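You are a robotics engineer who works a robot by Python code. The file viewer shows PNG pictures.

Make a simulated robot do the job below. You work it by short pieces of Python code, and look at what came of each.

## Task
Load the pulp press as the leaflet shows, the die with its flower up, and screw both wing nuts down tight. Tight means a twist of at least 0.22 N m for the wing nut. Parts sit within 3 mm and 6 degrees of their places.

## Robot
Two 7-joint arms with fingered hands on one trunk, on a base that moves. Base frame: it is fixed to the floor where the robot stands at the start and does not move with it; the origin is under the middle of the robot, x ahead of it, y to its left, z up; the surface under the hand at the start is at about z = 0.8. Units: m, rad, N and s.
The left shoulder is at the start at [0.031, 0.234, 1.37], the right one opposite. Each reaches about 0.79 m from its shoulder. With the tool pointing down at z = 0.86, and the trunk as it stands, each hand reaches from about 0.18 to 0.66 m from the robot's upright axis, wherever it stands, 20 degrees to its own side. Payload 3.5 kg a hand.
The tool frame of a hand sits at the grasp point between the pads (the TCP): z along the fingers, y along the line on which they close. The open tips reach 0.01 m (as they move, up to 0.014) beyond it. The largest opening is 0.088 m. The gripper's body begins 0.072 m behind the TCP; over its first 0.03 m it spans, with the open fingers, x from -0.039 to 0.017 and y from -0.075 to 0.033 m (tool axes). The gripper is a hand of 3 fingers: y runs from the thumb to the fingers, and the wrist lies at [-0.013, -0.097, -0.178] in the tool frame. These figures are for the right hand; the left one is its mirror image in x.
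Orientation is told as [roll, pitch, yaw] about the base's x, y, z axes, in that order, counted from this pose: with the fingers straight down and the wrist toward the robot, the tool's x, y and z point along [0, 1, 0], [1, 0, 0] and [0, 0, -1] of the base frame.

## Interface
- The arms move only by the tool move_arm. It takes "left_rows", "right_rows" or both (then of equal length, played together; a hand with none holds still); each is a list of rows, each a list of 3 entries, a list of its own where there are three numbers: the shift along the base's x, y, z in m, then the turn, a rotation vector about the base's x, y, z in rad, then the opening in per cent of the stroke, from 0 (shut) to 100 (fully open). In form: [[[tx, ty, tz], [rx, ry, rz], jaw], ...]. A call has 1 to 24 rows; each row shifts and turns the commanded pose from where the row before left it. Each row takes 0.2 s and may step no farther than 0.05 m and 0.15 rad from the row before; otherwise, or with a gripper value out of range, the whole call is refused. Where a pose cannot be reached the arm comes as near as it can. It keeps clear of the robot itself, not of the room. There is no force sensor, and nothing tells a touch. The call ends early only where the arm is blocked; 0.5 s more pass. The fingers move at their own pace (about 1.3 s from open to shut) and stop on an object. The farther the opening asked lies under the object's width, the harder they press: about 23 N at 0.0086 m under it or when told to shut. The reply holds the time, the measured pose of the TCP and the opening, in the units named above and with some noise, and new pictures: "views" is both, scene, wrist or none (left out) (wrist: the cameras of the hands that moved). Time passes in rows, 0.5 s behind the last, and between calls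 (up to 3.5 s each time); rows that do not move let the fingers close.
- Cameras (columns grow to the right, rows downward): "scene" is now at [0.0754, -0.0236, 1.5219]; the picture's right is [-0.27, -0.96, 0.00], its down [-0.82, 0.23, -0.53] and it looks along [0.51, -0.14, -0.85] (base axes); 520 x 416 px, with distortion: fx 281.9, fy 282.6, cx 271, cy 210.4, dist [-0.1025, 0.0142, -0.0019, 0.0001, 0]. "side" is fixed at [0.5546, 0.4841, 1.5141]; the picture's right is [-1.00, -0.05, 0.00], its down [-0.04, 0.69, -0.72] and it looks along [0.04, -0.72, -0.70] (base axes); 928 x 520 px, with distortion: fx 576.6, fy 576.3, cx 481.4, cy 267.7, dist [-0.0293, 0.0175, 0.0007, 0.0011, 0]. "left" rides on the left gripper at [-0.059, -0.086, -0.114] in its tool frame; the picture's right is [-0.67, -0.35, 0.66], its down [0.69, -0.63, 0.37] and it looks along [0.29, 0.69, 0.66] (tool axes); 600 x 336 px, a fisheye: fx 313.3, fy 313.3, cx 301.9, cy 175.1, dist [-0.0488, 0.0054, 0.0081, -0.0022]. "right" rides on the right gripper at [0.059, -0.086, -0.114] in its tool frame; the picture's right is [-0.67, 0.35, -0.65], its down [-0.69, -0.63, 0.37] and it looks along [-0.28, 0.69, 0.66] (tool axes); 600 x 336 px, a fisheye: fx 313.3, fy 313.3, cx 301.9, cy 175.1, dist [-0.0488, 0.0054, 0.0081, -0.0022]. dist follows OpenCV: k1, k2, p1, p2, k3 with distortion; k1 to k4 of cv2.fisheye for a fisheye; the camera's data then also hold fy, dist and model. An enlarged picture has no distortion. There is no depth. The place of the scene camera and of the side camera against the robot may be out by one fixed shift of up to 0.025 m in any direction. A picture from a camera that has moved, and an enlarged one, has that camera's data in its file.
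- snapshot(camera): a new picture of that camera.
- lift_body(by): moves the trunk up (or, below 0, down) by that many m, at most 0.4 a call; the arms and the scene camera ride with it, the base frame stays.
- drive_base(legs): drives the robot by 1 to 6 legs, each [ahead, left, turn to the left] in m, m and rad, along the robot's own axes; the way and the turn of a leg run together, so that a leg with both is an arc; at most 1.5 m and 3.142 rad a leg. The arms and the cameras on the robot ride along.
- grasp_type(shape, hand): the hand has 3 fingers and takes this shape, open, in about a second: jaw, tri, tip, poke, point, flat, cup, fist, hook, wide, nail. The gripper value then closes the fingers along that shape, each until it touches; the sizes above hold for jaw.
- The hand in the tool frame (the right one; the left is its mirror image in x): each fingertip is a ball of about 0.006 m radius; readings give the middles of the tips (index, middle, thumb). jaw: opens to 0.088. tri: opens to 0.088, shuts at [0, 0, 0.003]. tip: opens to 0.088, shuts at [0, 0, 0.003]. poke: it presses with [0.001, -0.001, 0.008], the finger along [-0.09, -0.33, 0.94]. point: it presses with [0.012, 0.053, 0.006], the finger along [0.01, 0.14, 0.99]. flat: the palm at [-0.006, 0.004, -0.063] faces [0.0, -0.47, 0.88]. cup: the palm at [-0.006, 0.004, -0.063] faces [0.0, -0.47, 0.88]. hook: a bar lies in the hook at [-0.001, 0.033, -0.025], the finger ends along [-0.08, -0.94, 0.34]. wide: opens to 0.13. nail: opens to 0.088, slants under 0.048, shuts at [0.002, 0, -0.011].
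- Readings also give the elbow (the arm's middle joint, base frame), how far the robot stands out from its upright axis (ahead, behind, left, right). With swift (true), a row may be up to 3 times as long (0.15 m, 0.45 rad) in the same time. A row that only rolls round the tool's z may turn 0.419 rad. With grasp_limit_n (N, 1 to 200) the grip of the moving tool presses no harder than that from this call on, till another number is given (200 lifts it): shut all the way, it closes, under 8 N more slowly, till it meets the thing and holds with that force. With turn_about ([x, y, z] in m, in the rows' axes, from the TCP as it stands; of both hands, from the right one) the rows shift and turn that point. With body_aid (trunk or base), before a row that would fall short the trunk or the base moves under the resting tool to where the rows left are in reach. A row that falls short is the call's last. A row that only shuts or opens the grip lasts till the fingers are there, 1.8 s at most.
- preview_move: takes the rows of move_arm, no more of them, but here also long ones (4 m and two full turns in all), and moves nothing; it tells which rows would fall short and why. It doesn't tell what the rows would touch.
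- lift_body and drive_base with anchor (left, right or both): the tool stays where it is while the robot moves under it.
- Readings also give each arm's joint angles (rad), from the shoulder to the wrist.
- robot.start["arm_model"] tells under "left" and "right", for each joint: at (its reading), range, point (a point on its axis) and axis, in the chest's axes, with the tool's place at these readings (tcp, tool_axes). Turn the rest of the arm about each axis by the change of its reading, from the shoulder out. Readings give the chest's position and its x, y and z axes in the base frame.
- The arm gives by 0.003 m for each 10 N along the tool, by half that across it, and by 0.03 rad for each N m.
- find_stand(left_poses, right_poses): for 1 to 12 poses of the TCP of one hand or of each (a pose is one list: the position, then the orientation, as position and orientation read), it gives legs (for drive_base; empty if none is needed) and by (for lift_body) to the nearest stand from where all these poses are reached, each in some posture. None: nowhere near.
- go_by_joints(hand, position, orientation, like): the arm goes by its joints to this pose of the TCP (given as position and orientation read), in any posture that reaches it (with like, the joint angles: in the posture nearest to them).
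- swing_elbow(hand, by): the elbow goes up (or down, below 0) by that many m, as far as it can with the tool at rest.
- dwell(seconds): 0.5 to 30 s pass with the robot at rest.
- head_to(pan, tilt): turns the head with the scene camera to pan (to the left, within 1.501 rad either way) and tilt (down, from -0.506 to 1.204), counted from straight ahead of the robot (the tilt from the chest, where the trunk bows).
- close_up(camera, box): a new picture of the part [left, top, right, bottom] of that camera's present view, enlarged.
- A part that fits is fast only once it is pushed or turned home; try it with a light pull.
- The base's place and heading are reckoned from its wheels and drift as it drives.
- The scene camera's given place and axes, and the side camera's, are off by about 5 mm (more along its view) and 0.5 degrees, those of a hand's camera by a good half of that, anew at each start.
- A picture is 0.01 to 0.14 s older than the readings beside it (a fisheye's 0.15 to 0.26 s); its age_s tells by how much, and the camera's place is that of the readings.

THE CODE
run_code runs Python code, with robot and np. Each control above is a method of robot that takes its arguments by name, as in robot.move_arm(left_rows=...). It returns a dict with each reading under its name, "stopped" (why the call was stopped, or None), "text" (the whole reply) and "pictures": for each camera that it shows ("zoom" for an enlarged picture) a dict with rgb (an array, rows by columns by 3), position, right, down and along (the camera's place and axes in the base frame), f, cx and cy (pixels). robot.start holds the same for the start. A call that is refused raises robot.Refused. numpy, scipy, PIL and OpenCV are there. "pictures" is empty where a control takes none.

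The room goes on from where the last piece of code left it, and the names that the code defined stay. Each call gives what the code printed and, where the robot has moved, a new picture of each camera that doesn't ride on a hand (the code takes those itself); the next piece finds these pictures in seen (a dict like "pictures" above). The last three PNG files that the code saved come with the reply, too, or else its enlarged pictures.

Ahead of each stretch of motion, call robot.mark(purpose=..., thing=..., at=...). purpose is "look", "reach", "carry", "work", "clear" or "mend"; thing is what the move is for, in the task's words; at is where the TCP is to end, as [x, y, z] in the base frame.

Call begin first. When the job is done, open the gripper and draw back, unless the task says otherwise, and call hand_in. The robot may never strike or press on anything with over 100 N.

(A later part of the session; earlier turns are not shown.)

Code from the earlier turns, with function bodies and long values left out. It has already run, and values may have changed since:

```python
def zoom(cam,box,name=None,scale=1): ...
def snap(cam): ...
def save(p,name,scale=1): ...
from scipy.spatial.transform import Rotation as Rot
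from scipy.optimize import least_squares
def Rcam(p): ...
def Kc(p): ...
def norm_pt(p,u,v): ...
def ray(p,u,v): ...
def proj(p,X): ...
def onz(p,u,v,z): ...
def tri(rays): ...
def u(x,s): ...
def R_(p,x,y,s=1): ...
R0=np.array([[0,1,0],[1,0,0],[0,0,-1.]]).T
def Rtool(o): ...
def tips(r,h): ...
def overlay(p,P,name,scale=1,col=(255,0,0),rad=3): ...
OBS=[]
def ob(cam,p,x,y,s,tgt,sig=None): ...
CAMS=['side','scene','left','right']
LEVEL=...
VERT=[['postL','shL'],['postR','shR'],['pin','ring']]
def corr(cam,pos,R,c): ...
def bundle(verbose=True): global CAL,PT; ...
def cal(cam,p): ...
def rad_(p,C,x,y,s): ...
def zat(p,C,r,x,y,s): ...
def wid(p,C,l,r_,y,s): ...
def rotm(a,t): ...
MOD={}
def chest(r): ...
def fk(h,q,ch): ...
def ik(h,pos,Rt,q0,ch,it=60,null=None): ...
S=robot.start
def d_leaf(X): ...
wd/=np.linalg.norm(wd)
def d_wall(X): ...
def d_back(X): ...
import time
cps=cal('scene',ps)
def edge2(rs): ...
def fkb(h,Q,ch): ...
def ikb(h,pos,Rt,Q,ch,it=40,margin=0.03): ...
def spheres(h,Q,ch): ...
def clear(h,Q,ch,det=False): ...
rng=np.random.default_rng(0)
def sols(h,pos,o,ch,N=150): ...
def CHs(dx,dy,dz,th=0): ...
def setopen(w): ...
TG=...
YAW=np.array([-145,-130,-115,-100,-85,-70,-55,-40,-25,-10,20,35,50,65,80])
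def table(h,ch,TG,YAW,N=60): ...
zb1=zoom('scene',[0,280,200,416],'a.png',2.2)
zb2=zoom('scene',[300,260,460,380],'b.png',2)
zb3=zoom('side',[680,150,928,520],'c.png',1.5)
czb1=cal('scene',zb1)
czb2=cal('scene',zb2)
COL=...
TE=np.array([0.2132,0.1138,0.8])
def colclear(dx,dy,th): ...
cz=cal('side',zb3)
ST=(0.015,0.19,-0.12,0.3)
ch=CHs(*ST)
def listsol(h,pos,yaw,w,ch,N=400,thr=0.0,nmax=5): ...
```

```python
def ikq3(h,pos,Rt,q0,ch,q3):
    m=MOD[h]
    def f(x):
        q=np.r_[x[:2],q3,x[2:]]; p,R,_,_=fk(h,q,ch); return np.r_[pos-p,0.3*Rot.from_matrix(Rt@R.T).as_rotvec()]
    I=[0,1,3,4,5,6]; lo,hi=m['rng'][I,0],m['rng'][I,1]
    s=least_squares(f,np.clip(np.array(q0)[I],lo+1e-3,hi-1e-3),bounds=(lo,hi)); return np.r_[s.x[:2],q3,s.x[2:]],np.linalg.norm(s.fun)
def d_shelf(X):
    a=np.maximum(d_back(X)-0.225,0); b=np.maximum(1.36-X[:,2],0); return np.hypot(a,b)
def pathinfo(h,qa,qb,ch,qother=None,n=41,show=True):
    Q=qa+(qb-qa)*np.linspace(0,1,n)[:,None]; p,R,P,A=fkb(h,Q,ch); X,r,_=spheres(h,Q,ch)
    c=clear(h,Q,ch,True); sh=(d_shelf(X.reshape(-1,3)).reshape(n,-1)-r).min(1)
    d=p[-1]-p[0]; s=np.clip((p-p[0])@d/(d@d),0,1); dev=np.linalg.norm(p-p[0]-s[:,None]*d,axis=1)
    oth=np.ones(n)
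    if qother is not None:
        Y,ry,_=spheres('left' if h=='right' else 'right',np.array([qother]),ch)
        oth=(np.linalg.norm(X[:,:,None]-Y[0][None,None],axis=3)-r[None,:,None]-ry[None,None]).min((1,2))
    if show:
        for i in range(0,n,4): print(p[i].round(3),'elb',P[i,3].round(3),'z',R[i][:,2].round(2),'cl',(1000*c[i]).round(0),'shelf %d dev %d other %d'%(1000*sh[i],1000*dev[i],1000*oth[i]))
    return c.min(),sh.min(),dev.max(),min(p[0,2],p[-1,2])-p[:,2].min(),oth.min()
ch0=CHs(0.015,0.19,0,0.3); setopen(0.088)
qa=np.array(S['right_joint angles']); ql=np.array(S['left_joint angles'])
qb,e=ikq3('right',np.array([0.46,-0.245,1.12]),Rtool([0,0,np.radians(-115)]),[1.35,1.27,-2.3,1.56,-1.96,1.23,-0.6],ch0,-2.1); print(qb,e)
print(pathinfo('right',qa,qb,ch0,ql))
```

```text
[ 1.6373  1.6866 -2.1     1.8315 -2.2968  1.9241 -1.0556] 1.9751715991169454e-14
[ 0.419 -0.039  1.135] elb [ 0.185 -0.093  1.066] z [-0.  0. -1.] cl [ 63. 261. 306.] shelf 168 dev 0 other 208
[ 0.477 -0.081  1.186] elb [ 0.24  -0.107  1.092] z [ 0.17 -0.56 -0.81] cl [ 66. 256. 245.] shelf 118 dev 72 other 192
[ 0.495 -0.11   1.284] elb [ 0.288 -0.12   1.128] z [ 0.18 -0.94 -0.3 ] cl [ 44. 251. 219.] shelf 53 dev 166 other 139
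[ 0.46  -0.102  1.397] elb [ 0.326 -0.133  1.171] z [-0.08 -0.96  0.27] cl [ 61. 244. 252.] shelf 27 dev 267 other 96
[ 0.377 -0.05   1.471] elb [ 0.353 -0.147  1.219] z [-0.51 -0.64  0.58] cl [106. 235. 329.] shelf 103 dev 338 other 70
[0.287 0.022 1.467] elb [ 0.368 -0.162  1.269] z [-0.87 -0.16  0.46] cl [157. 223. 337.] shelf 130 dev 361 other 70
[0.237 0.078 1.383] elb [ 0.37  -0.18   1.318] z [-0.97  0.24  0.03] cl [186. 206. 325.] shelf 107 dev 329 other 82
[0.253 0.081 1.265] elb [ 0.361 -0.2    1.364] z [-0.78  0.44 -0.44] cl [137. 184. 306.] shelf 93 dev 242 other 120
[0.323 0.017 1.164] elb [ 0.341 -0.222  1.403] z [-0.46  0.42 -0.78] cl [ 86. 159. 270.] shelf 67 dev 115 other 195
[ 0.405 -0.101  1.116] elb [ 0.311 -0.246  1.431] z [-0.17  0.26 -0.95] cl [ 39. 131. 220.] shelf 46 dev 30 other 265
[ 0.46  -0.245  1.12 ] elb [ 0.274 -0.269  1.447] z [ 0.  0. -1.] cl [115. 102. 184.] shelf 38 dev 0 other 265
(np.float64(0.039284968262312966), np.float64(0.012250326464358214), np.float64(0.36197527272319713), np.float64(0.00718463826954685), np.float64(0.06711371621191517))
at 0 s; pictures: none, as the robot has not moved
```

```python
from scipy.optimize import minimize
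def d_body(X,ch):
    L=(X-ch[0])@ch[1]
    t=np.hypot(np.hypot(L[:,0]-0.0,np.maximum(abs(L[:,1])-0.04,0)),np.maximum(L[:,2]-0.2,0))-0.13
    c=np.linalg.norm(np.maximum(np.stack([abs(L[:,0]-0.027)-0.1,abs(L[:,1])-0.11,L[:,2]+0.32],1),0),axis=1)-0.055
    return np.minimum(t,c)
def segs(qs,ch,n=21):
    Q=np.concatenate([a+(b-a)*np.linspace(0,1,n)[:,None] for a,b in zip(qs[:-1],qs[1:])])
    p,R,P,A=fkb('right',Q,ch); X,r,_=spheres('right',Q,ch); F=X.reshape(-1,3); N=len(Q)
    env=np.min([d_leaf(F),d_wall(F),d_back(F),d_shelf(F)],0).reshape(N,-1)-r
    bod=(d_body(F,ch).reshape(N,-1)-r)[:,4:]
    oth=(np.linalg.norm(X[:,:,None]-YL[None,None],axis=3)-r[None,:,None]-rL[None,None]).min((1,2))
    dev=[];sink=[];L=0
    for s in p.reshape(-1,n,3):
        d=s[-1]-s[0]; t=np.clip((s-s[0])@d/(d@d),0,1); dev.append(np.linalg.norm(s-s[0]-t[:,None]*d,axis=1).max()); sink.append(min(s[0,2],s[-1,2])-s[:,2].min()); L+=np.linalg.norm(np.diff(s,axis=0),axis=1).sum()
    return env.min(1),bod.min(1),oth,np.array(dev),np.array(sink),L
YL,rL,_=spheres('left',ql[None],ch0); YL=YL[0]
qb,e=ikq3('right',np.array([0.465,-0.235,1.06]),Rtool([0,0,np.radians(-115)]),qb,ch0,-2.1); print(qb,e)
def cost(v):
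    env,bod,oth,dev,sink,L=segs([qa,v,qb],ch0)
    return L+0.05*(np.linalg.norm(v-qa)+np.linalg.norm(qb-v))+30*(np.maximum(0.062-env.min(),0)+np.maximum(0.02-bod.min(),0)+np.maximum(0.08-oth.min(),0))+10*(np.maximum(dev-0.16,0).sum()+np.maximum(sink-0.02,0).sum())
best=[]; m=MOD['right']; t=time.time()
cand=[np.clip(qa+(qb-qa)*rng.uniform(0.3,0.7)+rng.normal(0,1,7)*[.4,.4,.7,.4,1,1,1],m['rng'][:,0]+.1,m['rng'][:,1]-.1) for _ in range(1200)]
cs_=[cost(v) for v in cand]
for i in np.argsort(cs_)[:5]:
    s=minimize(cost,cand[i],method='Nelder-Mead',bounds=m['rng']+[.1,-.1],options=dict(maxfev=900,adaptive=True)); best.append((s.fun,s.x))
    env,bod,oth,dev,sink,L=segs([qa,s.x,qb],ch0); print(round(s.fun,3),s.x.round(2),env.min().round(3),bod.min().round(3),oth.min().round(3),dev,sink,round(L,2))
print(time.time()-t)
qv=min(best,key=lambda b:b[0])[1]
pathinfo('right',qa,qv,ch0,ql,21); print(); pathinfo('right',qv,qb,ch0,ql,21)
```

```text
[ 1.4834  1.5505 -2.1     1.7598 -2.2063  1.7239 -0.8804] 6.203679977927276e-12
2.049 [ 0.47  2.01 -0.28  2.41 -2.38  2.76  1.37] 0.056 0.098 0.209 [0.1843 0.0201] [0. 0.] 1.21
2.438 [ 0.75  1.35 -0.16  2.41 -2.22  2.76  1.34] 0.055 0.093 0.165 [0.2227 0.0942] [0. 0.] 1.2
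2.259 [ 0.65  1.28 -1.26  0.52 -0.52  2.76 -0.35] 0.03 0.102 0.209 [0.0856 0.0912] [0.0351 0.0056] 0.79
3.135 [ 0.69  0.73 -1.16  1.84 -0.54  2.76  1.05] 0.002 0.096 0.08 [0.1302 0.1597] [0.0018 0.02  ] 1.0
3.234 [ 0.9   1.   -0.67  1.94 -0.79  2.76  0.84] 0.014 0.102 0.118 [0.1883 0.16  ] [0. 0.] 1.17
20.52752375602722
[ 0.419 -0.039  1.135] elb [ 0.185 -0.093  1.066] z [-0.  0. -1.] cl [ 63. 261. 306.] shelf 168 dev 0 other 208
[ 0.437 -0.209  1.252] elb [ 0.23  -0.174  1.115] z [ 0.01 -0.71 -0.71] cl [ 75. 189. 259.] shelf 68 dev 124 other 231
[ 0.323 -0.243  1.42 ] elb [ 0.259 -0.239  1.193] z [-0.35 -0.9  -0.26] cl [ 99. 129. 352.] shelf 127 dev 135 other 216
[ 0.188 -0.149  1.445] elb [ 0.264 -0.282  1.288] z [-0.67 -0.69 -0.26] cl [183.  87. 391.] shelf 165 dev 183 other 210
[ 0.181 -0.101  1.333] elb [ 0.242 -0.3    1.388] z [-0.51 -0.67 -0.53] cl [285.  66. 388.] shelf 163 dev 145 other 217
[ 0.294 -0.188  1.301] elb [ 0.195 -0.291  1.481] z [-0.11 -0.94 -0.32] cl [189.  67. 386.] shelf 161 dev 0 other 239

[ 0.294 -0.188  1.301] elb [ 0.195 -0.291  1.481] z [-0.11 -0.94 -0.32] cl [189.  67. 386.] shelf 161 dev 0 other 239
[ 0.346 -0.203  1.252] elb [ 0.211 -0.297  1.454] z [ 0.12 -0.84 -0.53] cl [144.  64. 338.] shelf 113 dev 14 other 263
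[ 0.39  -0.207  1.194] elb [ 0.234 -0.295  1.433] z [ 0.27 -0.61 -0.74] cl [ 96.  69. 299.] shelf 73 dev 17 other 270
[ 0.425 -0.206  1.136] elb [ 0.259 -0.286  1.42 ] z [ 0.3  -0.33 -0.89] cl [ 60.  83. 252.] shelf 57 dev 19 other 268
[ 0.448 -0.211  1.088] elb [ 0.284 -0.271  1.417] z [ 0.2  -0.1  -0.97] cl [ 66. 102. 206.] shelf 69 dev 18 other 266
[ 0.465 -0.235  1.06 ] elb [ 0.306 -0.251  1.425] z [ 0.  0. -1.] cl [105. 124. 181.] shelf 70 dev 0 other 265
at 0 s; pictures: none, as the robot has not moved
```

```python
robot.mark(purpose='reach',thing='die',at=[0.449,-0.252,0.823])
S1=robot.drive_base(legs=[[0.037,0.187,0.3]])
print(S1['text'])
```

```text
clock: 3.5
left_position: [0.4095, 0.0694, 1.2176]
left_orientation: [0.0, 0.003, 0.059]
left_grip_width: 0.0876
left_shape: jaw
left_fingertips: [[-0.0049, 0.049, 0.0029], [0.0092, 0.0504, 0.0023], [-0.0005, -0.0495, 0.0008]]
left_joint angles: [1.639, 0.679, -1.328, 2.07, 1.698, -1.929, 2.368]
left_elbow: [0.306, 0.3647, 1.4199]
right_position: [0.3451, -0.2808, 1.1344]
right_orientation: [0.003, 0.004, 0.058]
right_grip_width: 0.0877
right_shape: jaw
right_fingertips: [[0.0053, 0.049, 0.0021], [-0.0088, 0.0494, 0.0035], [0.0007, -0.0497, 0.0005]]
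right_joint angles: [0.138, 0.232, 0.475, 2.503, 2.297, 2.862, 1.775]
right_elbow: [0.1057, -0.2784, 1.067]
trunk travel left (down, up): [-0.423, 0.032]
robot x, y, heading: [0.007, 0.0343, 0.063]
stands out: [0.469, 0.237, 0.363, 0.399]
chest position: [-0.0214, 0.035, 1.3488]
chest axes: [[0.9983, 0.0586, -0.0043], [-0.0586, 0.9983, 0.0006], [0.0043, -0.0003, 1.0]]
head pan, tilt: [-0.271, 1.007]
stopped in leg 1: the robot was blocked (the scanner: something stands in the base's way); the commanded pose is now the measured one
at 3 s; pictures: scene, side
```

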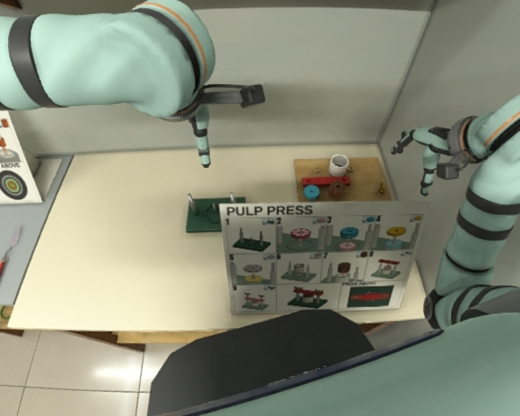

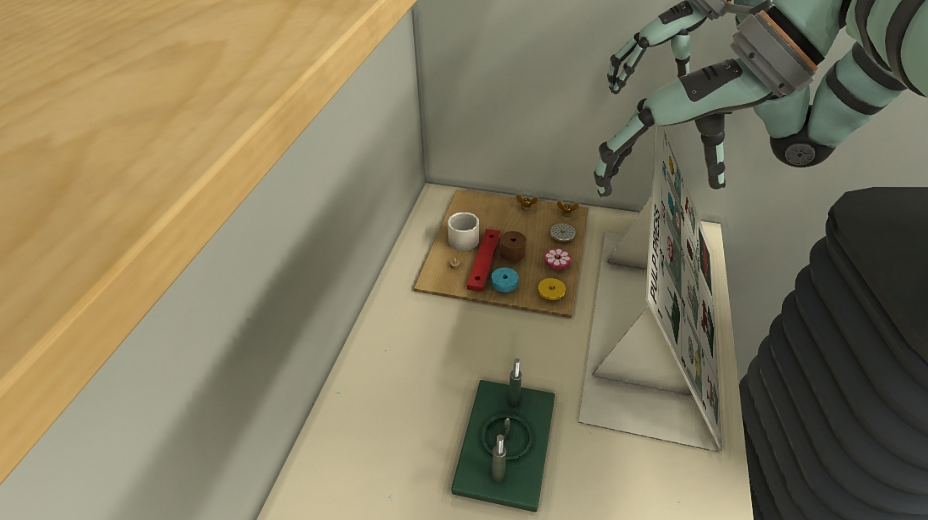

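```python
print(colclear(0.006,0.0386,0.063))
KEY=[('die',-115),('sieve',-115),('sleeve',-55),('bar',-10),('nut2',-100),('nut1',-85),('pin',-55),('postR',-80)]
for dy in (0.16,0.2,0.24):
  for dz in (-0.1,-0.15,-0.2):
    ch=CHs(0.006+0.13*(dy-0.0386),dy,dz,0.063); row=[]
    for n,yaw in KEY:
        setopen(TG[n][1]); o=[]
        for q3 in (-1.8,-2.4):
            q,e=ikq3('right',np.array(TG[n][0]),Rtool([0,0,np.radians(yaw)]),[1.35,1.2,-2.3,1.4,-1.96,1.1,-0.9],ch,q3)
            o.append('%d'%(1000*clear('right',q[None],ch,True)[0,0]) if e<1e-3 else '.')
        row.append('%s %s(%.1f)'%(n,'/'.join(o),q[3]))
    print(dy,dz,'  '.join(row))
```

```text
0.02403637120388966
0.16 -0.1 die 28/53(1.3)  sieve 21/47(1.3)  sleeve 55/83(0.8)  bar 24/.(1.1)  nut2 6/27(1.3)  nut1 28/54(1.0)  pin -6/26(1.1)  postR 59/71(1.3)
0.16 -0.15 die 21/50(1.5)  sieve 14/41(1.4)  sleeve 48/82(1.0)  bar 16/47(1.3)  nut2 -1/21(1.5)  nut1 20/50(1.1)  pin -1/27(1.2)  postR 58/71(1.4)
0.16 -0.2 die 13/42(1.6)  sieve 2/32(1.5)  sleeve 34/74(1.1)  bar 6/39(1.4)  nut2 -12/12(1.6)  nut1 9/39(1.3)  pin 1/26(1.3)  postR 56/69(1.4)
0.2 -0.1 die 24/50(1.3)  sieve 16/41(1.2)  sleeve 49/73(0.7)  bar 19/.(1.1)  nut2 3/23(1.2)  nut1 22/46(0.8)  pin -1/35(1.2)  postR 60/71(1.4)
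0.2 -0.15 die 16/45(1.5)  sieve 10/35(1.4)  sleeve 44/75(0.9)  bar 12/41(1.2)  nut2 -4/16(1.4)  nut1 15/43(1.0)  pin 1/35(1.4)  postR 58/71(1.5)
0.2 -0.2 die 6/36(1.6)  sieve -1/26(1.5)  sleeve 31/67(1.0)  bar 1/33(1.4)  nut2 -15/7(1.5)  nut1 4/33(1.2)  pin 3/33(1.5)  postR 56/71(1.5)
0.24 -0.1 die 19/45(1.3)  sieve 12/36(1.1)  sleeve 39/55(0.5)  bar 15/39(1.0)  nut2 0/18(1.1)  nut1 13/32(0.6)  pin 0/41(1.3)  postR 60/71(1.5)
0.24 -0.15 die 13/39(1.4)  sieve 5/30(1.3)  sleeve 37/64(0.8)  bar 7/.(1.1)  nut2 -7/12(1.2)  nut1 9/33(0.9)  pin 2/41(1.5)  postR 58/71(1.6)
0.24 -0.2 die 1/30(1.5)  sieve -3/20(1.4)  sleeve 26/58(0.9)  bar -3/26(1.3)  nut2 -17/3(1.4)  nut1 0/25(1.0)  pin 2/37(1.6)  postR 55/71(1.6)
at 3 s; pictures: none, as the robot has not moved
```

```python
S2=robot.drive_base(legs=[[0.030,0.158,0.0]])
print(S2['text'])
```

```text
clock: 5.5
left_position: [0.4322, 0.2329, 1.2174]
left_orientation: [-0.005, 0.002, 0.061]
left_grip_width: 0.0876
left_shape: jaw
left_fingertips: [[-0.0049, 0.049, 0.0029], [0.0092, 0.0504, 0.0023], [-0.0005, -0.0495, 0.0008]]
left_joint angles: [1.641, 0.679, -1.328, 2.072, 1.7, -1.93, 2.37]
left_elbow: [0.3305, 0.5268, 1.4184]
right_position: [0.3677, -0.1193, 1.1339]
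right_orientation: [-0.002, 0.003, 0.06]
right_grip_width: 0.0877
right_shape: jaw
right_fingertips: [[0.0053, 0.049, 0.0021], [-0.0088, 0.0494, 0.0035], [0.0007, -0.0497, 0.0005]]
right_joint angles: [0.136, 0.234, 0.475, 2.505, 2.297, 2.864, 1.775]
right_elbow: [0.1243, -0.1157, 1.0656]
trunk travel left (down, up): [-0.423, 0.032]
robot x, y, heading: [0.0268, 0.2007, 0.058]
stands out: [0.47, 0.249, 0.366, 0.396]
chest position: [0.0017, 0.1994, 1.3498]
chest axes: [[0.9982, 0.0595, -0.0053], [-0.0595, 0.9982, -0.0017], [0.0052, 0.002, 1.0]]
head pan, tilt: [-0.271, 1.007]
at 5 s; pictures: scene, side
```

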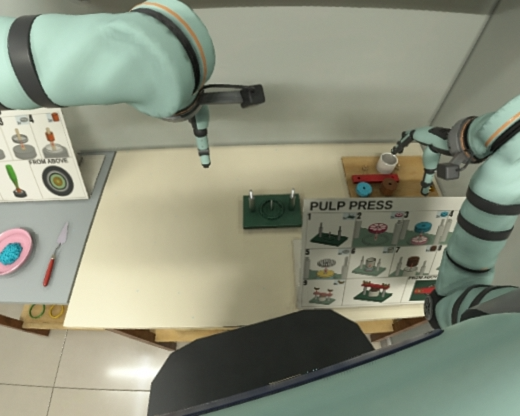

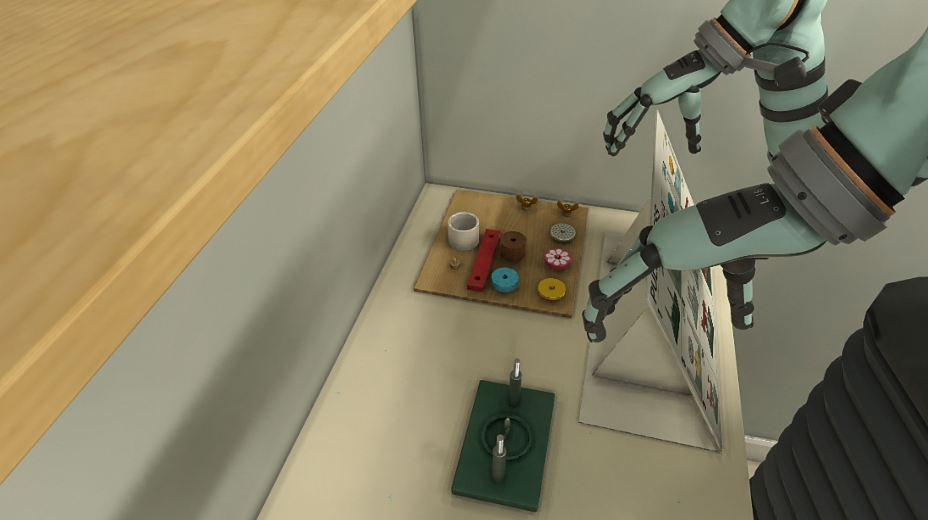

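```python
zc3=zoom('scene',[232,172,318,240],'a.png',2.5)
zf4=zoom('side',[570,90,780,360],'b.png',2)
T2=np.vstack([tips(S2,'left'),tips(S2,'right')]); print(proj(cal('side',zf4),T2)*2)
pr2=snap('right'); print(proj(cal('right',pr2),[PT['pin'],PT['blue'],PT['sleeve']]))
zr2=zoom('right',[170,150,330,300],'c.png',2)
print(proj(cal('scene',zc3),[PT['postL'],PT['postR'],PT['pin']])*2.5)
```

```text
[[ 614.4851  882.526 ]
 [ 618.7996  942.1844]
 [1176.6078  891.729 ]
 [ 692.1984  242.5447]
 [ 682.7148  222.0609]
 [1001.7583  229.5581]]
[[126.6845  88.9061]
 [246.3296 231.2875]
 [317.7908 240.1383]]
[[299.7748 287.4528]
 [937.6466 264.9682]
 [616.6725 440.1671]]
at 5 s; pictures: a.png, b.png, c.png
```

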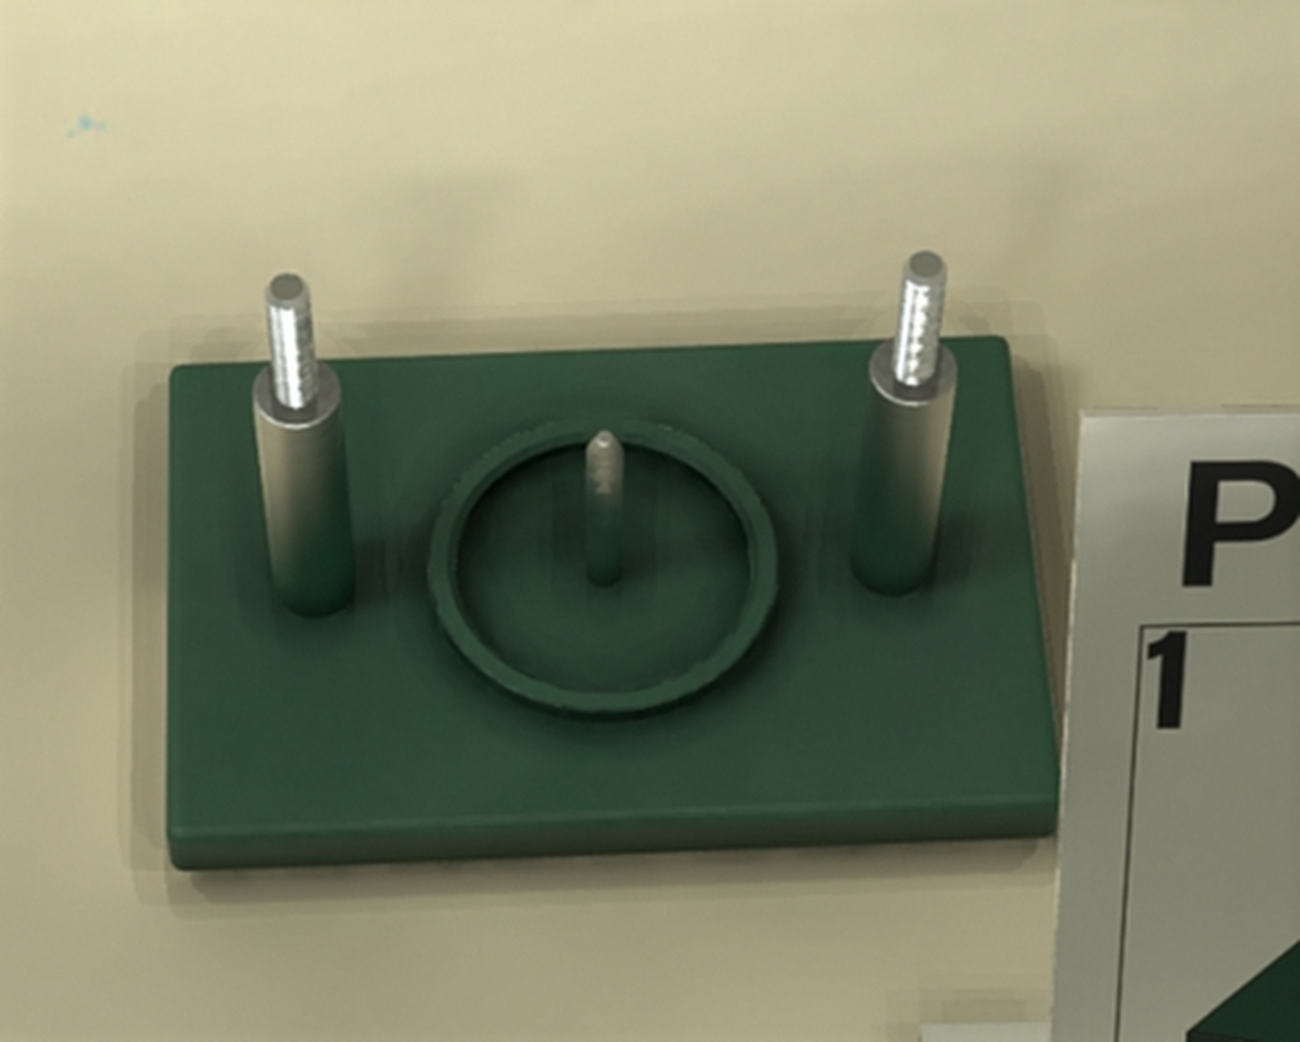

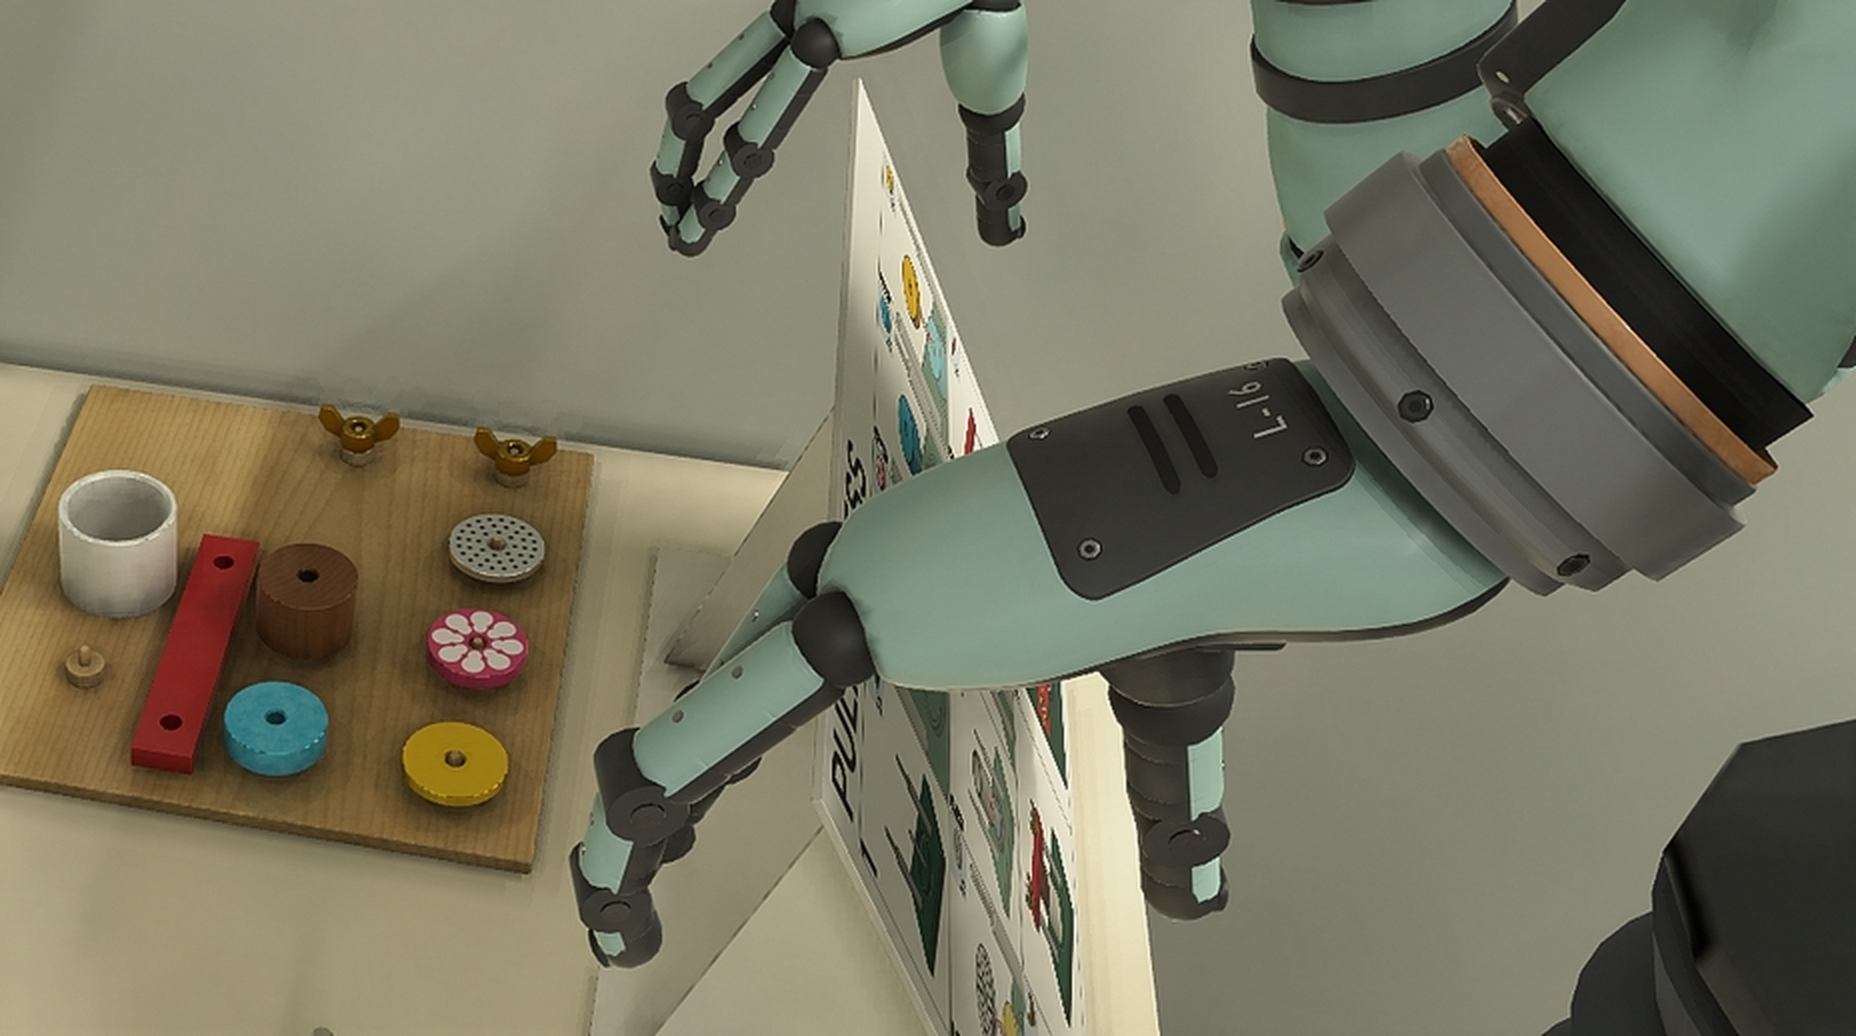

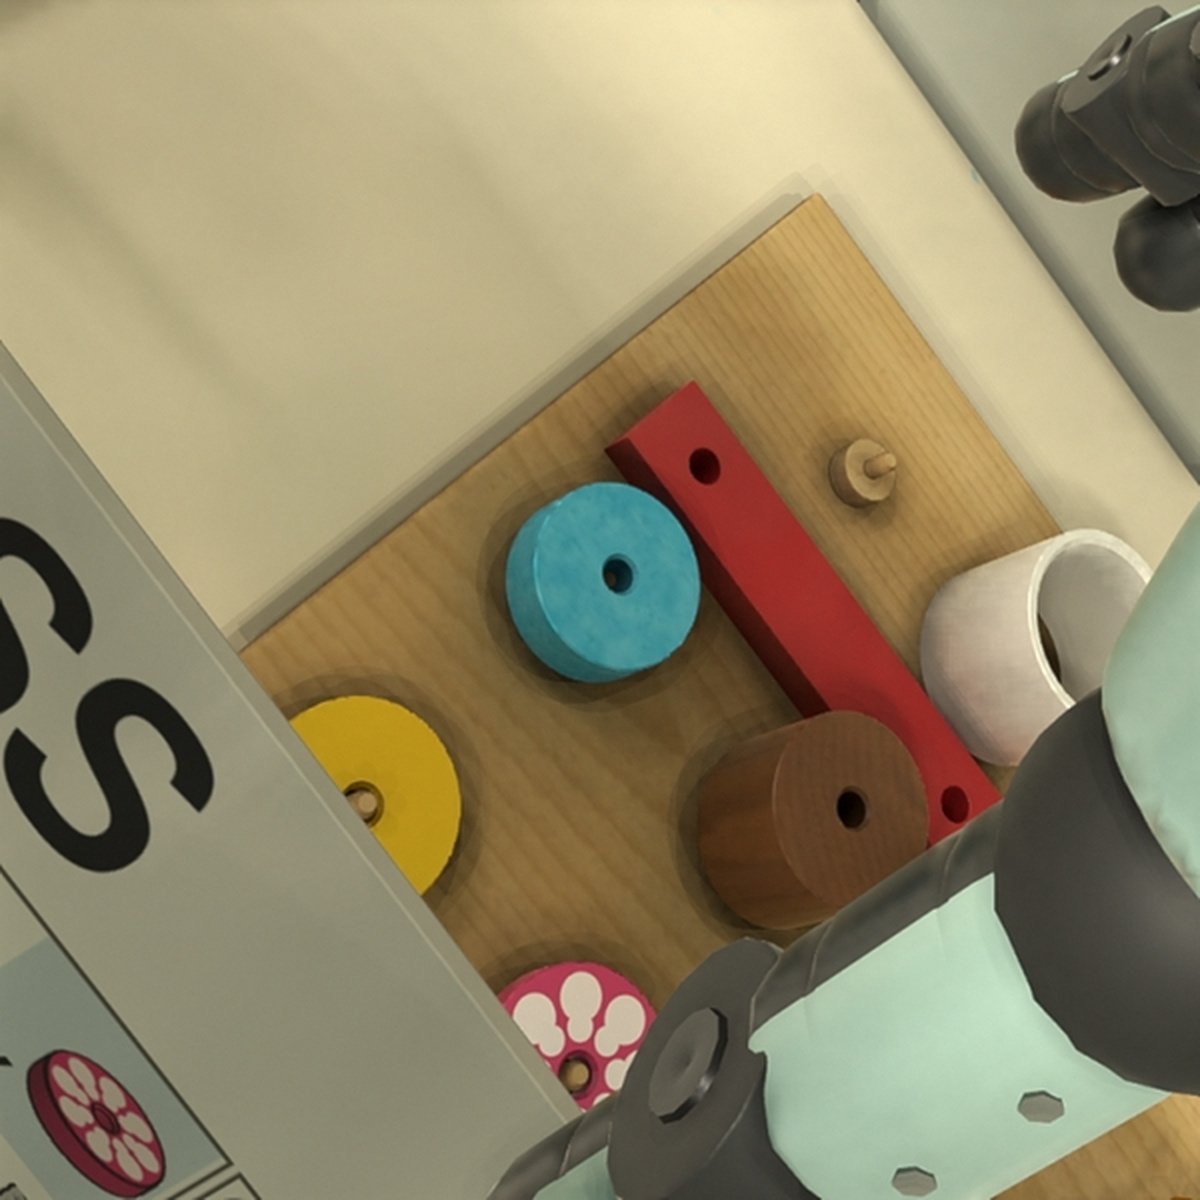

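```python
N0=len(OBS)
for n,(x,y) in dict(postL=(287,287),postR=(926,264),pin=(605,439),shL=(297,391),shR=(913,370),spot=(85,123),ring=(603,564),leafTL=(1080,413)).items(): ob('scene',zc3,x,y,2.5,n)
for n,(x,y) in dict(blue=(619,573),brown=(851,807),barL=(705,466),barR=(955,804),yellow=(364,804),die=(578,1075),pegL=(888,462),barC1=(694,380),barC2=(626,435),bFL=(817,193)).items(): ob('right',zr2,x,y,2,n)
ob('side',zf4,628,933,2,T2[1],0.0015);ob('side',zf4,1186,881,2,T2[2],0.0015);ob('side',zf4,691,236,2,T2[3],0.001);ob('side',zf4,999,224,2,T2[5],0.001)
ob('right',zr2,1072,145,2,T2[3],0.005);ob('right',zr2,1171,254,2,T2[4],0.005)
def bundle(verbose=True):
    global CAL,PT,DR
    names=sorted({o[4] for o in OBS if isinstance(o[4],str)}); idx={n:i for i,n in enumerate(names)}
    x0=[]
    for n in names:
        x0+=list(PT[n]) if n in PT else list(tri([(o[1],o[2]@o[3]) for o in OBS if isinstance(o[4],str) and o[4]==n])[0])
    x0=np.r_[np.concatenate([CAL[c] for c in CAMS]),np.zeros(6),x0]
    ci=np.array([CAMS.index(o[0]) for o in OBS]); pos=np.array([o[1] for o in OBS]); R=np.array([o[2] for o in OBS]); D=np.array([o[3] for o in OBS]); sg=np.array([o[5] for o in OBS])
    pi=np.array([idx[o[4]] if isinstance(o[4],str) else -1 for o in OBS]); FX=np.array([np.zeros(3) if isinstance(o[4],str) else o[4] for o in OBS]); old=np.arange(len(OBS))<N0
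    def res(x,det=False):
        C=x[:24].reshape(4,6); sh=x[24:27]; dr=x[27:30]; P=x[30:].reshape(-1,3); Rz=Rot.from_euler('z',dr[2]).as_matrix(); tz=np.array([dr[0],dr[1],0])
        p2=pos+np.where((ci<2)[:,None],C[ci,:3],(R@C[ci,:3,None])[:,:,0]); R2=R@Rot.from_rotvec(C[:,3:]).as_matrix()[ci]
        mk=old&(ci>0); p2[mk]=p2[mk]@Rz.T+tz; R2[mk]=Rz@R2[mk]
        F=FX.copy(); F[old]=F[old]@Rz.T+tz
        X=np.where((pi>=0)[:,None],P[pi],F); v=(R2.transpose(0,2,1)@(X-p2)[:,:,None])[:,:,0]; v/=np.linalg.norm(v,axis=1)[:,None]
        e=(v-D)/sg[:,None]
        if det: return e
        r=[e.ravel(),((C[:2,:3]-sh)/0.006).ravel(),C[:2,3:].ravel()/0.008,C[2:,:3].ravel()/0.003,C[2:,3:].ravel()/0.005,sh/0.015,dr/[0.005,0.005,0.01]]
        for g in LEVEL:
            z=np.array([P[idx[n]][2] for n in g if n in idx]); r.append((z-z.mean())/0.0003)
        for a,b in VERT: r.append((P[idx[a]]-P[idx[b]])[:2]/0.0002)
        return np.concatenate(r)
    s=least_squares(res,x0,loss='soft_l1',f_scale=2,x_scale=0.01)
    CAL={c:s.x[6*i:6*i+6] for i,c in enumerate(CAMS)}; PT={n:s.x[30+3*i:33+3*i] for n,i in idx.items()}; DR=s.x[27:30]
    if verbose:
        print('cost',s.cost,len(OBS),'drift',DR); print(CAL)
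        for i,(o,e) in enumerate(zip(OBS,res(s.x,True))):
            if np.linalg.norm(e)>2.5: print('  big',i,o[0],o[4],np.linalg.norm(e).round(1))
bundle()
def showpt():
    for n in 'die blue yellow sieve sleeve brown barL barR nut1 nut2 pin postL postR shL leafTL spot'.split(): print(n,PT[n])
showpt()
ch0=chest(S2); qa=np.array(S2['right_joint angles']); ql=np.array(S2['left_joint angles']); YL,rL,_=spheres('left',ql[None],ch0); YL=YL[0]; setopen(0.088)
qb,e=ikq3('right',np.array([0.47,-0.225,1.05]),Rtool([0,0,np.radians(-115)]),qb,ch0,-2.35); print(qb,e)
best=[]
cand=[qv]+[np.clip(qa+(qb-qa)*rng.uniform(0.3,0.7)+rng.normal(0,1,7)*[.4,.4,.7,.4,1,1,1],m['rng'][:,0]+.1,m['rng'][:,1]-.1) for _ in range(1200)]
cs_=[cost(v) for v in cand]
for i in np.argsort(cs_)[:5]:
    s=minimize(cost,cand[i],method='Nelder-Mead',bounds=m['rng']+[.1,-.1],options=dict(maxfev=1200,adaptive=True)); best.append((s.fun,s.x))
    env,bod,oth,dev,sink,L=segs([qa,s.x,qb],ch0); print(round(s.fun,3),s.x.round(2),env.min().round(3),bod.min().round(3),oth.min().round(3),dev,sink,round(L,2))
qv=min(best,key=lambda b:b[0])[1]
pathinfo('right',qa,qv,ch0,ql,41); print(); pathinfo('right',qv,qb,ch0,ql,41)
```

```text
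cost 76.77687507392879 145 drift [0.0008 0.0015 0.003 ]
{'side': array([-0.0086,  0.01  , -0.0033,  0.0037,  0.0024, -0.0023]), 'scene': array([ 0.0007,  0.0191, -0.006 , -0.0015,  0.0095,  0.0013]), 'left': array([-0.001 ,  0.002 ,  0.0041,  0.0024, -0.0033, -0.0026]), 'right': array([ 0.0001, -0.0014, -0.0005, -0.0063,  0.0057, -0.002 ])}
  big 100 right barC4 3.1
  big 106 right w1b 3.7
  big 117 right [ 0.2716 -0.3388  1.1331] 4.2
die [ 0.4496 -0.2517  0.8256]
blue [ 0.5407 -0.191   0.832 ]
yellow [ 0.4625 -0.1774  0.8242]
sieve [ 0.4368 -0.3263  0.8218]
sleeve [ 0.6181 -0.3038  0.8549]
brown [ 0.5284 -0.266   0.8498]
barL [ 0.5875 -0.1958  0.8213]
barR [ 0.5686 -0.3063  0.8212]
nut1 [ 0.5037 -0.4084  0.8284]
nut2 [ 0.4253 -0.394   0.8284]
pin [0.5315 0.0986 0.8652]
postL [0.5408 0.1539 0.9163]
postR [0.5226 0.044  0.9164]
shL [0.5408 0.1539 0.8841]
leafTL [0.3924 0.0695 1.0644]
spot [0.6764 0.1792 0.8   ]
[ 1.6839  1.0793 -2.35    1.5413 -1.9143  1.5175 -0.8654] 3.1461433301077918e-09
3.161 [ 1.02  1.13 -2.04  0.83 -0.14  2.74 -1.03] -0.006 0.102 0.139 [0.0935 0.14  ] [0.02 0.02] 0.76
3.112 [ 1.16  1.8  -1.39  1.32 -0.31  2.65  0.44] 0.006 0.102 0.173 [0.128  0.0976] [0.     0.0003] 1.08
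3.071 [ 1.03  1.1  -2.04  0.93  0.    2.76 -0.31] -0.004 0.102 0.131 [0.0684 0.1541] [0.0201 0.0198] 0.75
3.011 [ 1.26  1.1  -2.45  1.15  0.05  2.76 -0.36] -0.001 0.102 0.081 [0.1043 0.1572] [0.0053 0.0131] 0.77
3.666 [ 0.73  0.75 -1.15  1.83 -1.    2.76  1.28] -0.008 0.071 0.08 [0.16 0.16] [0.001  0.0368] 1.06
[ 0.367 -0.118  1.137] elb [ 0.126 -0.115  1.068] z [-0. -0. -1.] cl [ 74. 230. 342.] shelf 200 dev 0 other 208
[ 0.41  -0.104  1.132] elb [ 0.165 -0.127  1.083] z [-0.03 -0.34 -0.94] cl [ 66. 225. 307.] shelf 171 dev 24 other 182
[ 0.445 -0.096  1.134] elb [ 0.199 -0.137  1.103] z [ 0.01 -0.68 -0.73] cl [ 85. 220. 279.] shelf 149 dev 37 other 126
[ 0.474 -0.093  1.148] elb [ 0.228 -0.147  1.125] z [ 0.12 -0.93 -0.36] cl [ 74. 215. 255.] shelf 148 dev 37 other 85
[ 0.498 -0.09   1.173] elb [ 0.253 -0.157  1.151] z [ 0.22 -0.97  0.12] cl [ 67. 209. 233.] shelf 162 dev 40 other 87
[ 0.513 -0.082  1.205] elb [ 0.272 -0.168  1.179] z [ 0.28 -0.76  0.59] cl [ 62. 201. 218.] shelf 135 dev 63 other 105
[ 0.518 -0.067  1.232] elb [ 0.287 -0.181  1.208] z [ 0.27 -0.34  0.9 ] cl [ 13. 191. 212.] shelf 122 dev 89 other 154
[ 0.515 -0.051  1.244] elb [ 0.296 -0.195  1.24 ] z [0.21 0.18 0.96] cl [  2. 179. 219.] shelf 103 dev 104 other 215
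[ 0.504 -0.045  1.236] elb [ 0.3   -0.21   1.273] z [0.13 0.64 0.76] cl [ 21. 165. 234.] shelf 91 dev 97 other 225
[ 0.487 -0.063  1.209] elb [ 0.298 -0.225  1.306] z [0.09 0.93 0.36] cl [ 37. 149. 253.] shelf 106 dev 63 other 258
[ 0.465 -0.113  1.178] elb [ 0.29  -0.241  1.339] z [ 0.08  0.99 -0.1 ] cl [ 42. 106. 258.] shelf 133 dev 0 other 261

[ 0.465 -0.113  1.178] elb [ 0.29  -0.241  1.339] z [ 0.08  0.99 -0.1 ] cl [ 42. 106. 258.] shelf 133 dev 0 other 261
[ 0.429 -0.086  1.157] elb [ 0.294 -0.237  1.348] z [-0.09  0.96 -0.26] cl [ 34. 124. 255.] shelf 141 dev 49 other 255
[ 0.392 -0.074  1.135] elb [ 0.298 -0.233  1.357] z [-0.24  0.88 -0.41] cl [ 30. 133. 248.] shelf 133 dev 92 other 242
[ 0.359 -0.078  1.113] elb [ 0.302 -0.229  1.367] z [-0.35  0.76 -0.55] cl [ 10. 141. 242.] shelf 125 dev 126 other 255
[ 0.336 -0.094  1.09 ] elb [ 0.305 -0.226  1.376] z [-0.41  0.61 -0.68] cl [  4. 150. 237.] shelf 116 dev 149 other 257
[ 0.325 -0.119  1.07 ] elb [ 0.307 -0.222  1.386] z [-0.42  0.46 -0.78] cl [ 13. 154. 233.] shelf 108 dev 157 other 256
[ 0.328 -0.149  1.053] elb [ 0.31  -0.218  1.396] z [-0.38  0.32 -0.87] cl [ 29. 159. 230.] shelf 100 dev 150 other 255
[ 0.347 -0.179  1.042] elb [ 0.311 -0.214  1.405] z [-0.31  0.2  -0.93] cl [ 19. 163. 228.] shelf 91 dev 128 other 255
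[ 0.379 -0.205  1.037] elb [ 0.312 -0.21   1.415] z [-0.22  0.1  -0.97] cl [ -1. 167. 221.] shelf 84 dev 94 other 254
[ 0.421 -0.221  1.04 ] elb [ 0.313 -0.206  1.425] z [-0.11  0.04 -0.99] cl [ 49. 166. 196.] shelf 77 dev 49 other 253
[ 0.47  -0.225  1.05 ] elb [ 0.314 -0.202  1.436] z [ 0.  0. -1.] cl [107. 165. 179.] shelf 70 dev 0 other 252
at 5 s; pictures: none, as the robot has not moved
```

```python
def cost2(x):
    v,w=x[:7],x[7:]
    env,bod,oth,dev,sink,L=segs([qa,v,w],ch0,25)
    p,R,_,_=fk('right',w,ch0); ang=np.linalg.norm(Rot.from_matrix(R@Rtool([0,0,np.radians(-115)]).T).as_rotvec())
    return L+0.05*(np.linalg.norm(v-qa)+np.linalg.norm(w-v))+np.linalg.norm(p-[0.46,-0.24,0.95])+0.3*ang+0.5*abs(w[2]+2.35)+30*(np.maximum(0.05-env.min(),0)+np.maximum(0.02-bod.min(),0)+np.maximum(0.08-oth.min(),0))+20*(np.maximum(dev-0.175,0).sum()+np.maximum(sink-0.025,0).sum())
qb2,e=ikq3('right',np.array([0.46,-0.2,1.15]),Rtool([0,0,np.radians(-115)]),qb,ch0,-2.35)
lo,hi=m['rng'][:,0]+.1,m['rng'][:,1]-.1
cand=[np.r_[[0.47,2.01,-0.28,2.41,-2.38,2.76,1.37],qb2]]+[np.r_[np.clip(qa+(qb2-qa)*rng.uniform(0.3,0.8)+rng.normal(0,1,7)*[.5,.5,.8,.5,1.2,1,1.2],lo,hi),qb2] for _ in range(3000)]
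cs_=np.array([cost2(v) for v in cand]); best=[]; t=time.time()
def es(f,x,sg,lo,hi,gens=60,lam=40):
    C=np.eye(len(x))*sg**2; bx,bf=x,f(x)
    for g in range(gens):
        X=np.clip(rng.multivariate_normal(x,C,lam),lo,hi); F=np.array([f(v) for v in X]); I=np.argsort(F)[:10]
        if F[I[0]]<bf: bx,bf=X[I[0]],F[I[0]]
        Dm=X[I]-x; C=0.8*C+0.2*Dm.T@Dm/10; x=X[I].mean(0)
    return bf,bx
for i in [0]+list(np.argsort(cs_)[:3]):
    f,x=es(cost2,cand[i],0.2,np.r_[lo,lo],np.r_[hi,hi]); best.append((f,x))
    env,bod,oth,dev,sink,L=segs([qa,x[:7],x[7:]],ch0,41); print(round(f,3),x.round(2),env.min().round(3),bod.min().round(3),oth.min().round(3),dev,sink,round(L,2))
x=min(best,key=lambda b:b[0])[1]; qv,qb=x[:7],x[7:]; print(time.time()-t)
pathinfo('right',qa,qv,ch0,ql,41); print(); pathinfo('right',qv,qb,ch0,ql,41)
```

```text
1.553 [ 1.08  1.59 -0.94  1.84 -1.7   2.76  1.03  2.04  1.45 -2.34  2.19 -2.14  1.9  -0.8 ] 0.051 0.102 0.162 [0.1736 0.0144] [0. 0.] 0.93
1.319 [ 0.72  1.21 -1.32  1.07 -0.81  2.74  1.24  2.05  1.45 -2.34  2.24 -2.06  1.89 -0.7 ] 0.051 0.102 0.183 [0.1283 0.0639] [0.013  0.0171] 0.68
1.307 [ 0.79  1.23 -1.48  1.15 -0.73  2.76  0.93  2.09  1.36 -2.35  2.27 -2.04  1.9  -0.65] 0.053 0.102 0.156 [0.1333 0.0674] [0.0095 0.0197] 0.68
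1.3 [ 1.22  1.14 -2.2   0.89  0.21  2.39  1.15  2.03  1.33 -2.34  2.02 -1.98  1.81 -0.82] 0.05 0.102 0.115 [0.0729 0.0839] [0.0116 0.0219] 0.68
72.89996194839478
[ 0.367 -0.118  1.137] elb [ 0.126 -0.115  1.068] z [-0. -0. -1.] cl [ 74. 230. 342.] shelf 200 dev 0 other 208
[ 0.412 -0.113  1.127] elb [ 0.163 -0.128  1.083] z [-0.07 -0.27 -0.96] cl [ 61. 222. 298.] shelf 167 dev 34 other 182
[ 0.45  -0.115  1.126] elb [ 0.196 -0.141  1.103] z [-0.1  -0.59 -0.8 ] cl [ 79. 216. 263.] shelf 141 dev 56 other 146
[ 0.481 -0.124  1.138] elb [ 0.225 -0.152  1.126] z [-0.09 -0.86 -0.5 ] cl [ 69. 209. 233.] shelf 133 dev 63 other 117
[ 0.506 -0.134  1.166] elb [ 0.249 -0.164  1.152] z [-0.06 -1.   -0.07] cl [ 62. 202. 205.] shelf 141 dev 53 other 124
[ 0.524 -0.137  1.206] elb [ 0.268 -0.176  1.18 ] z [-0.06 -0.92  0.4 ] cl [ 60. 193. 185.] shelf 147 dev 31 other 143
[ 0.534 -0.129  1.247] elb [ 0.283 -0.189  1.21 ] z [-0.11 -0.61  0.79] cl [ 52. 183. 175.] shelf 105 dev 38 other 186
[ 0.534 -0.112  1.275] elb [ 0.291 -0.202  1.241] z [-0.19 -0.14  0.97] cl [ 56. 171. 171.] shelf 66 dev 64 other 257
[ 0.529 -0.099  1.28 ] elb [ 0.295 -0.217  1.273] z [-0.27  0.37  0.89] cl [ 75. 157. 174.] shelf 50 dev 72 other 259
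[ 0.519 -0.106  1.261] elb [ 0.292 -0.232  1.305] z [-0.33  0.76  0.56] cl [105. 142. 182.] shelf 62 dev 52 other 261
[ 0.504 -0.145  1.229] elb [ 0.284 -0.247  1.337] z [-0.34  0.94  0.09] cl [142.  80. 192.] shelf 94 dev 0 other 263

[ 0.504 -0.145  1.229] elb [ 0.284 -0.247  1.337] z [-0.34  0.94  0.09] cl [142.  80. 192.] shelf 94 dev 0 other 263
[ 0.474 -0.11   1.211] elb [ 0.287 -0.245  1.356] z [-0.47  0.87 -0.14] cl [137. 107. 202.] shelf 103 dev 40 other 262
[ 0.438 -0.089  1.192] elb [ 0.289 -0.243  1.375] z [-0.57  0.74 -0.35] cl [106. 120. 201.] shelf 93 dev 68 other 244
[ 0.403 -0.082  1.175] elb [ 0.289 -0.242  1.394] z [-0.61  0.57 -0.55] cl [ 80. 130. 203.] shelf 80 dev 81 other 224
[ 0.373 -0.088  1.16 ] elb [ 0.287 -0.24   1.413] z [-0.58  0.4  -0.71] cl [ 63. 133. 208.] shelf 71 dev 82 other 230
[ 0.351 -0.103  1.147] elb [ 0.284 -0.239  1.43 ] z [-0.5   0.24 -0.83] cl [ 54. 133. 217.] shelf 62 dev 78 other 244
[ 0.341 -0.122  1.138] elb [ 0.279 -0.238  1.448] z [-0.37  0.13 -0.92] cl [ 54. 134. 229.] shelf 58 dev 72 other 263
[ 0.342 -0.142  1.134] elb [ 0.273 -0.237  1.464] z [-0.24  0.07 -0.97] cl [ 62. 134. 245.] shelf 55 dev 62 other 265
[ 0.353 -0.158  1.136] elb [ 0.266 -0.236  1.479] z [-0.13  0.05 -0.99] cl [ 74. 133. 263.] shelf 56 dev 46 other 257
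[ 0.372 -0.167  1.143] elb [ 0.258 -0.236  1.494] z [-0.05  0.06 -1.  ] cl [ 67. 132. 256.] shelf 67 dev 26 other 228
[ 0.394 -0.168  1.156] elb [ 0.249 -0.236  1.507] z [-0.    0.06 -1.  ] cl [ 83. 131. 260.] shelf 76 dev 0 other 201
at 5 s; pictures: none, as the robot has not moved
```

```python
def rpy(R): return Rot.from_matrix(R@R0.T).as_euler('xyz')
def brief(r,h='right'):
    global LAST
    LAST=r
    q=np.array(r[h+'_joint angles']); c=clear(h,q[None],chest(r),True)[0]
    print('t',r['clock'],h,r[h+'_position'],'rpy',np.degrees(r[h+'_orientation']).round(1),'w',r[h+'_grip_width'],'q',q.round(2),'elb',r[h+'_elbow'],'clear',(1000*c).round(0),'chest z',r['chest position'][2],'| stopped:',r['stopped'])
robot.mark(purpose='reach',thing='die',at=[0.45,-0.252,0.823])
for q in (qv,qb):
    p,R,_,_=fk('right',q,ch0)
    r=robot.go_by_joints(hand='right',position=p.tolist(),orientation=rpy(R).tolist(),like=q.tolist()); brief(r)
    if r['stopped'] or np.abs(np.array(r['right_joint angles'])-q).max()>0.5: print(r['text']); break
```

```text
Traceback (most recent call last):
  File "code25", line 11, in <module>
    r=robot.go_by_joints(hand='right',position=p.tolist(),orientation=rpy(R).tolist(),like=q.tolist()); brief(r)
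Refused: it found no way there; nothing moved
at 5 s; pictures: scene, side
```

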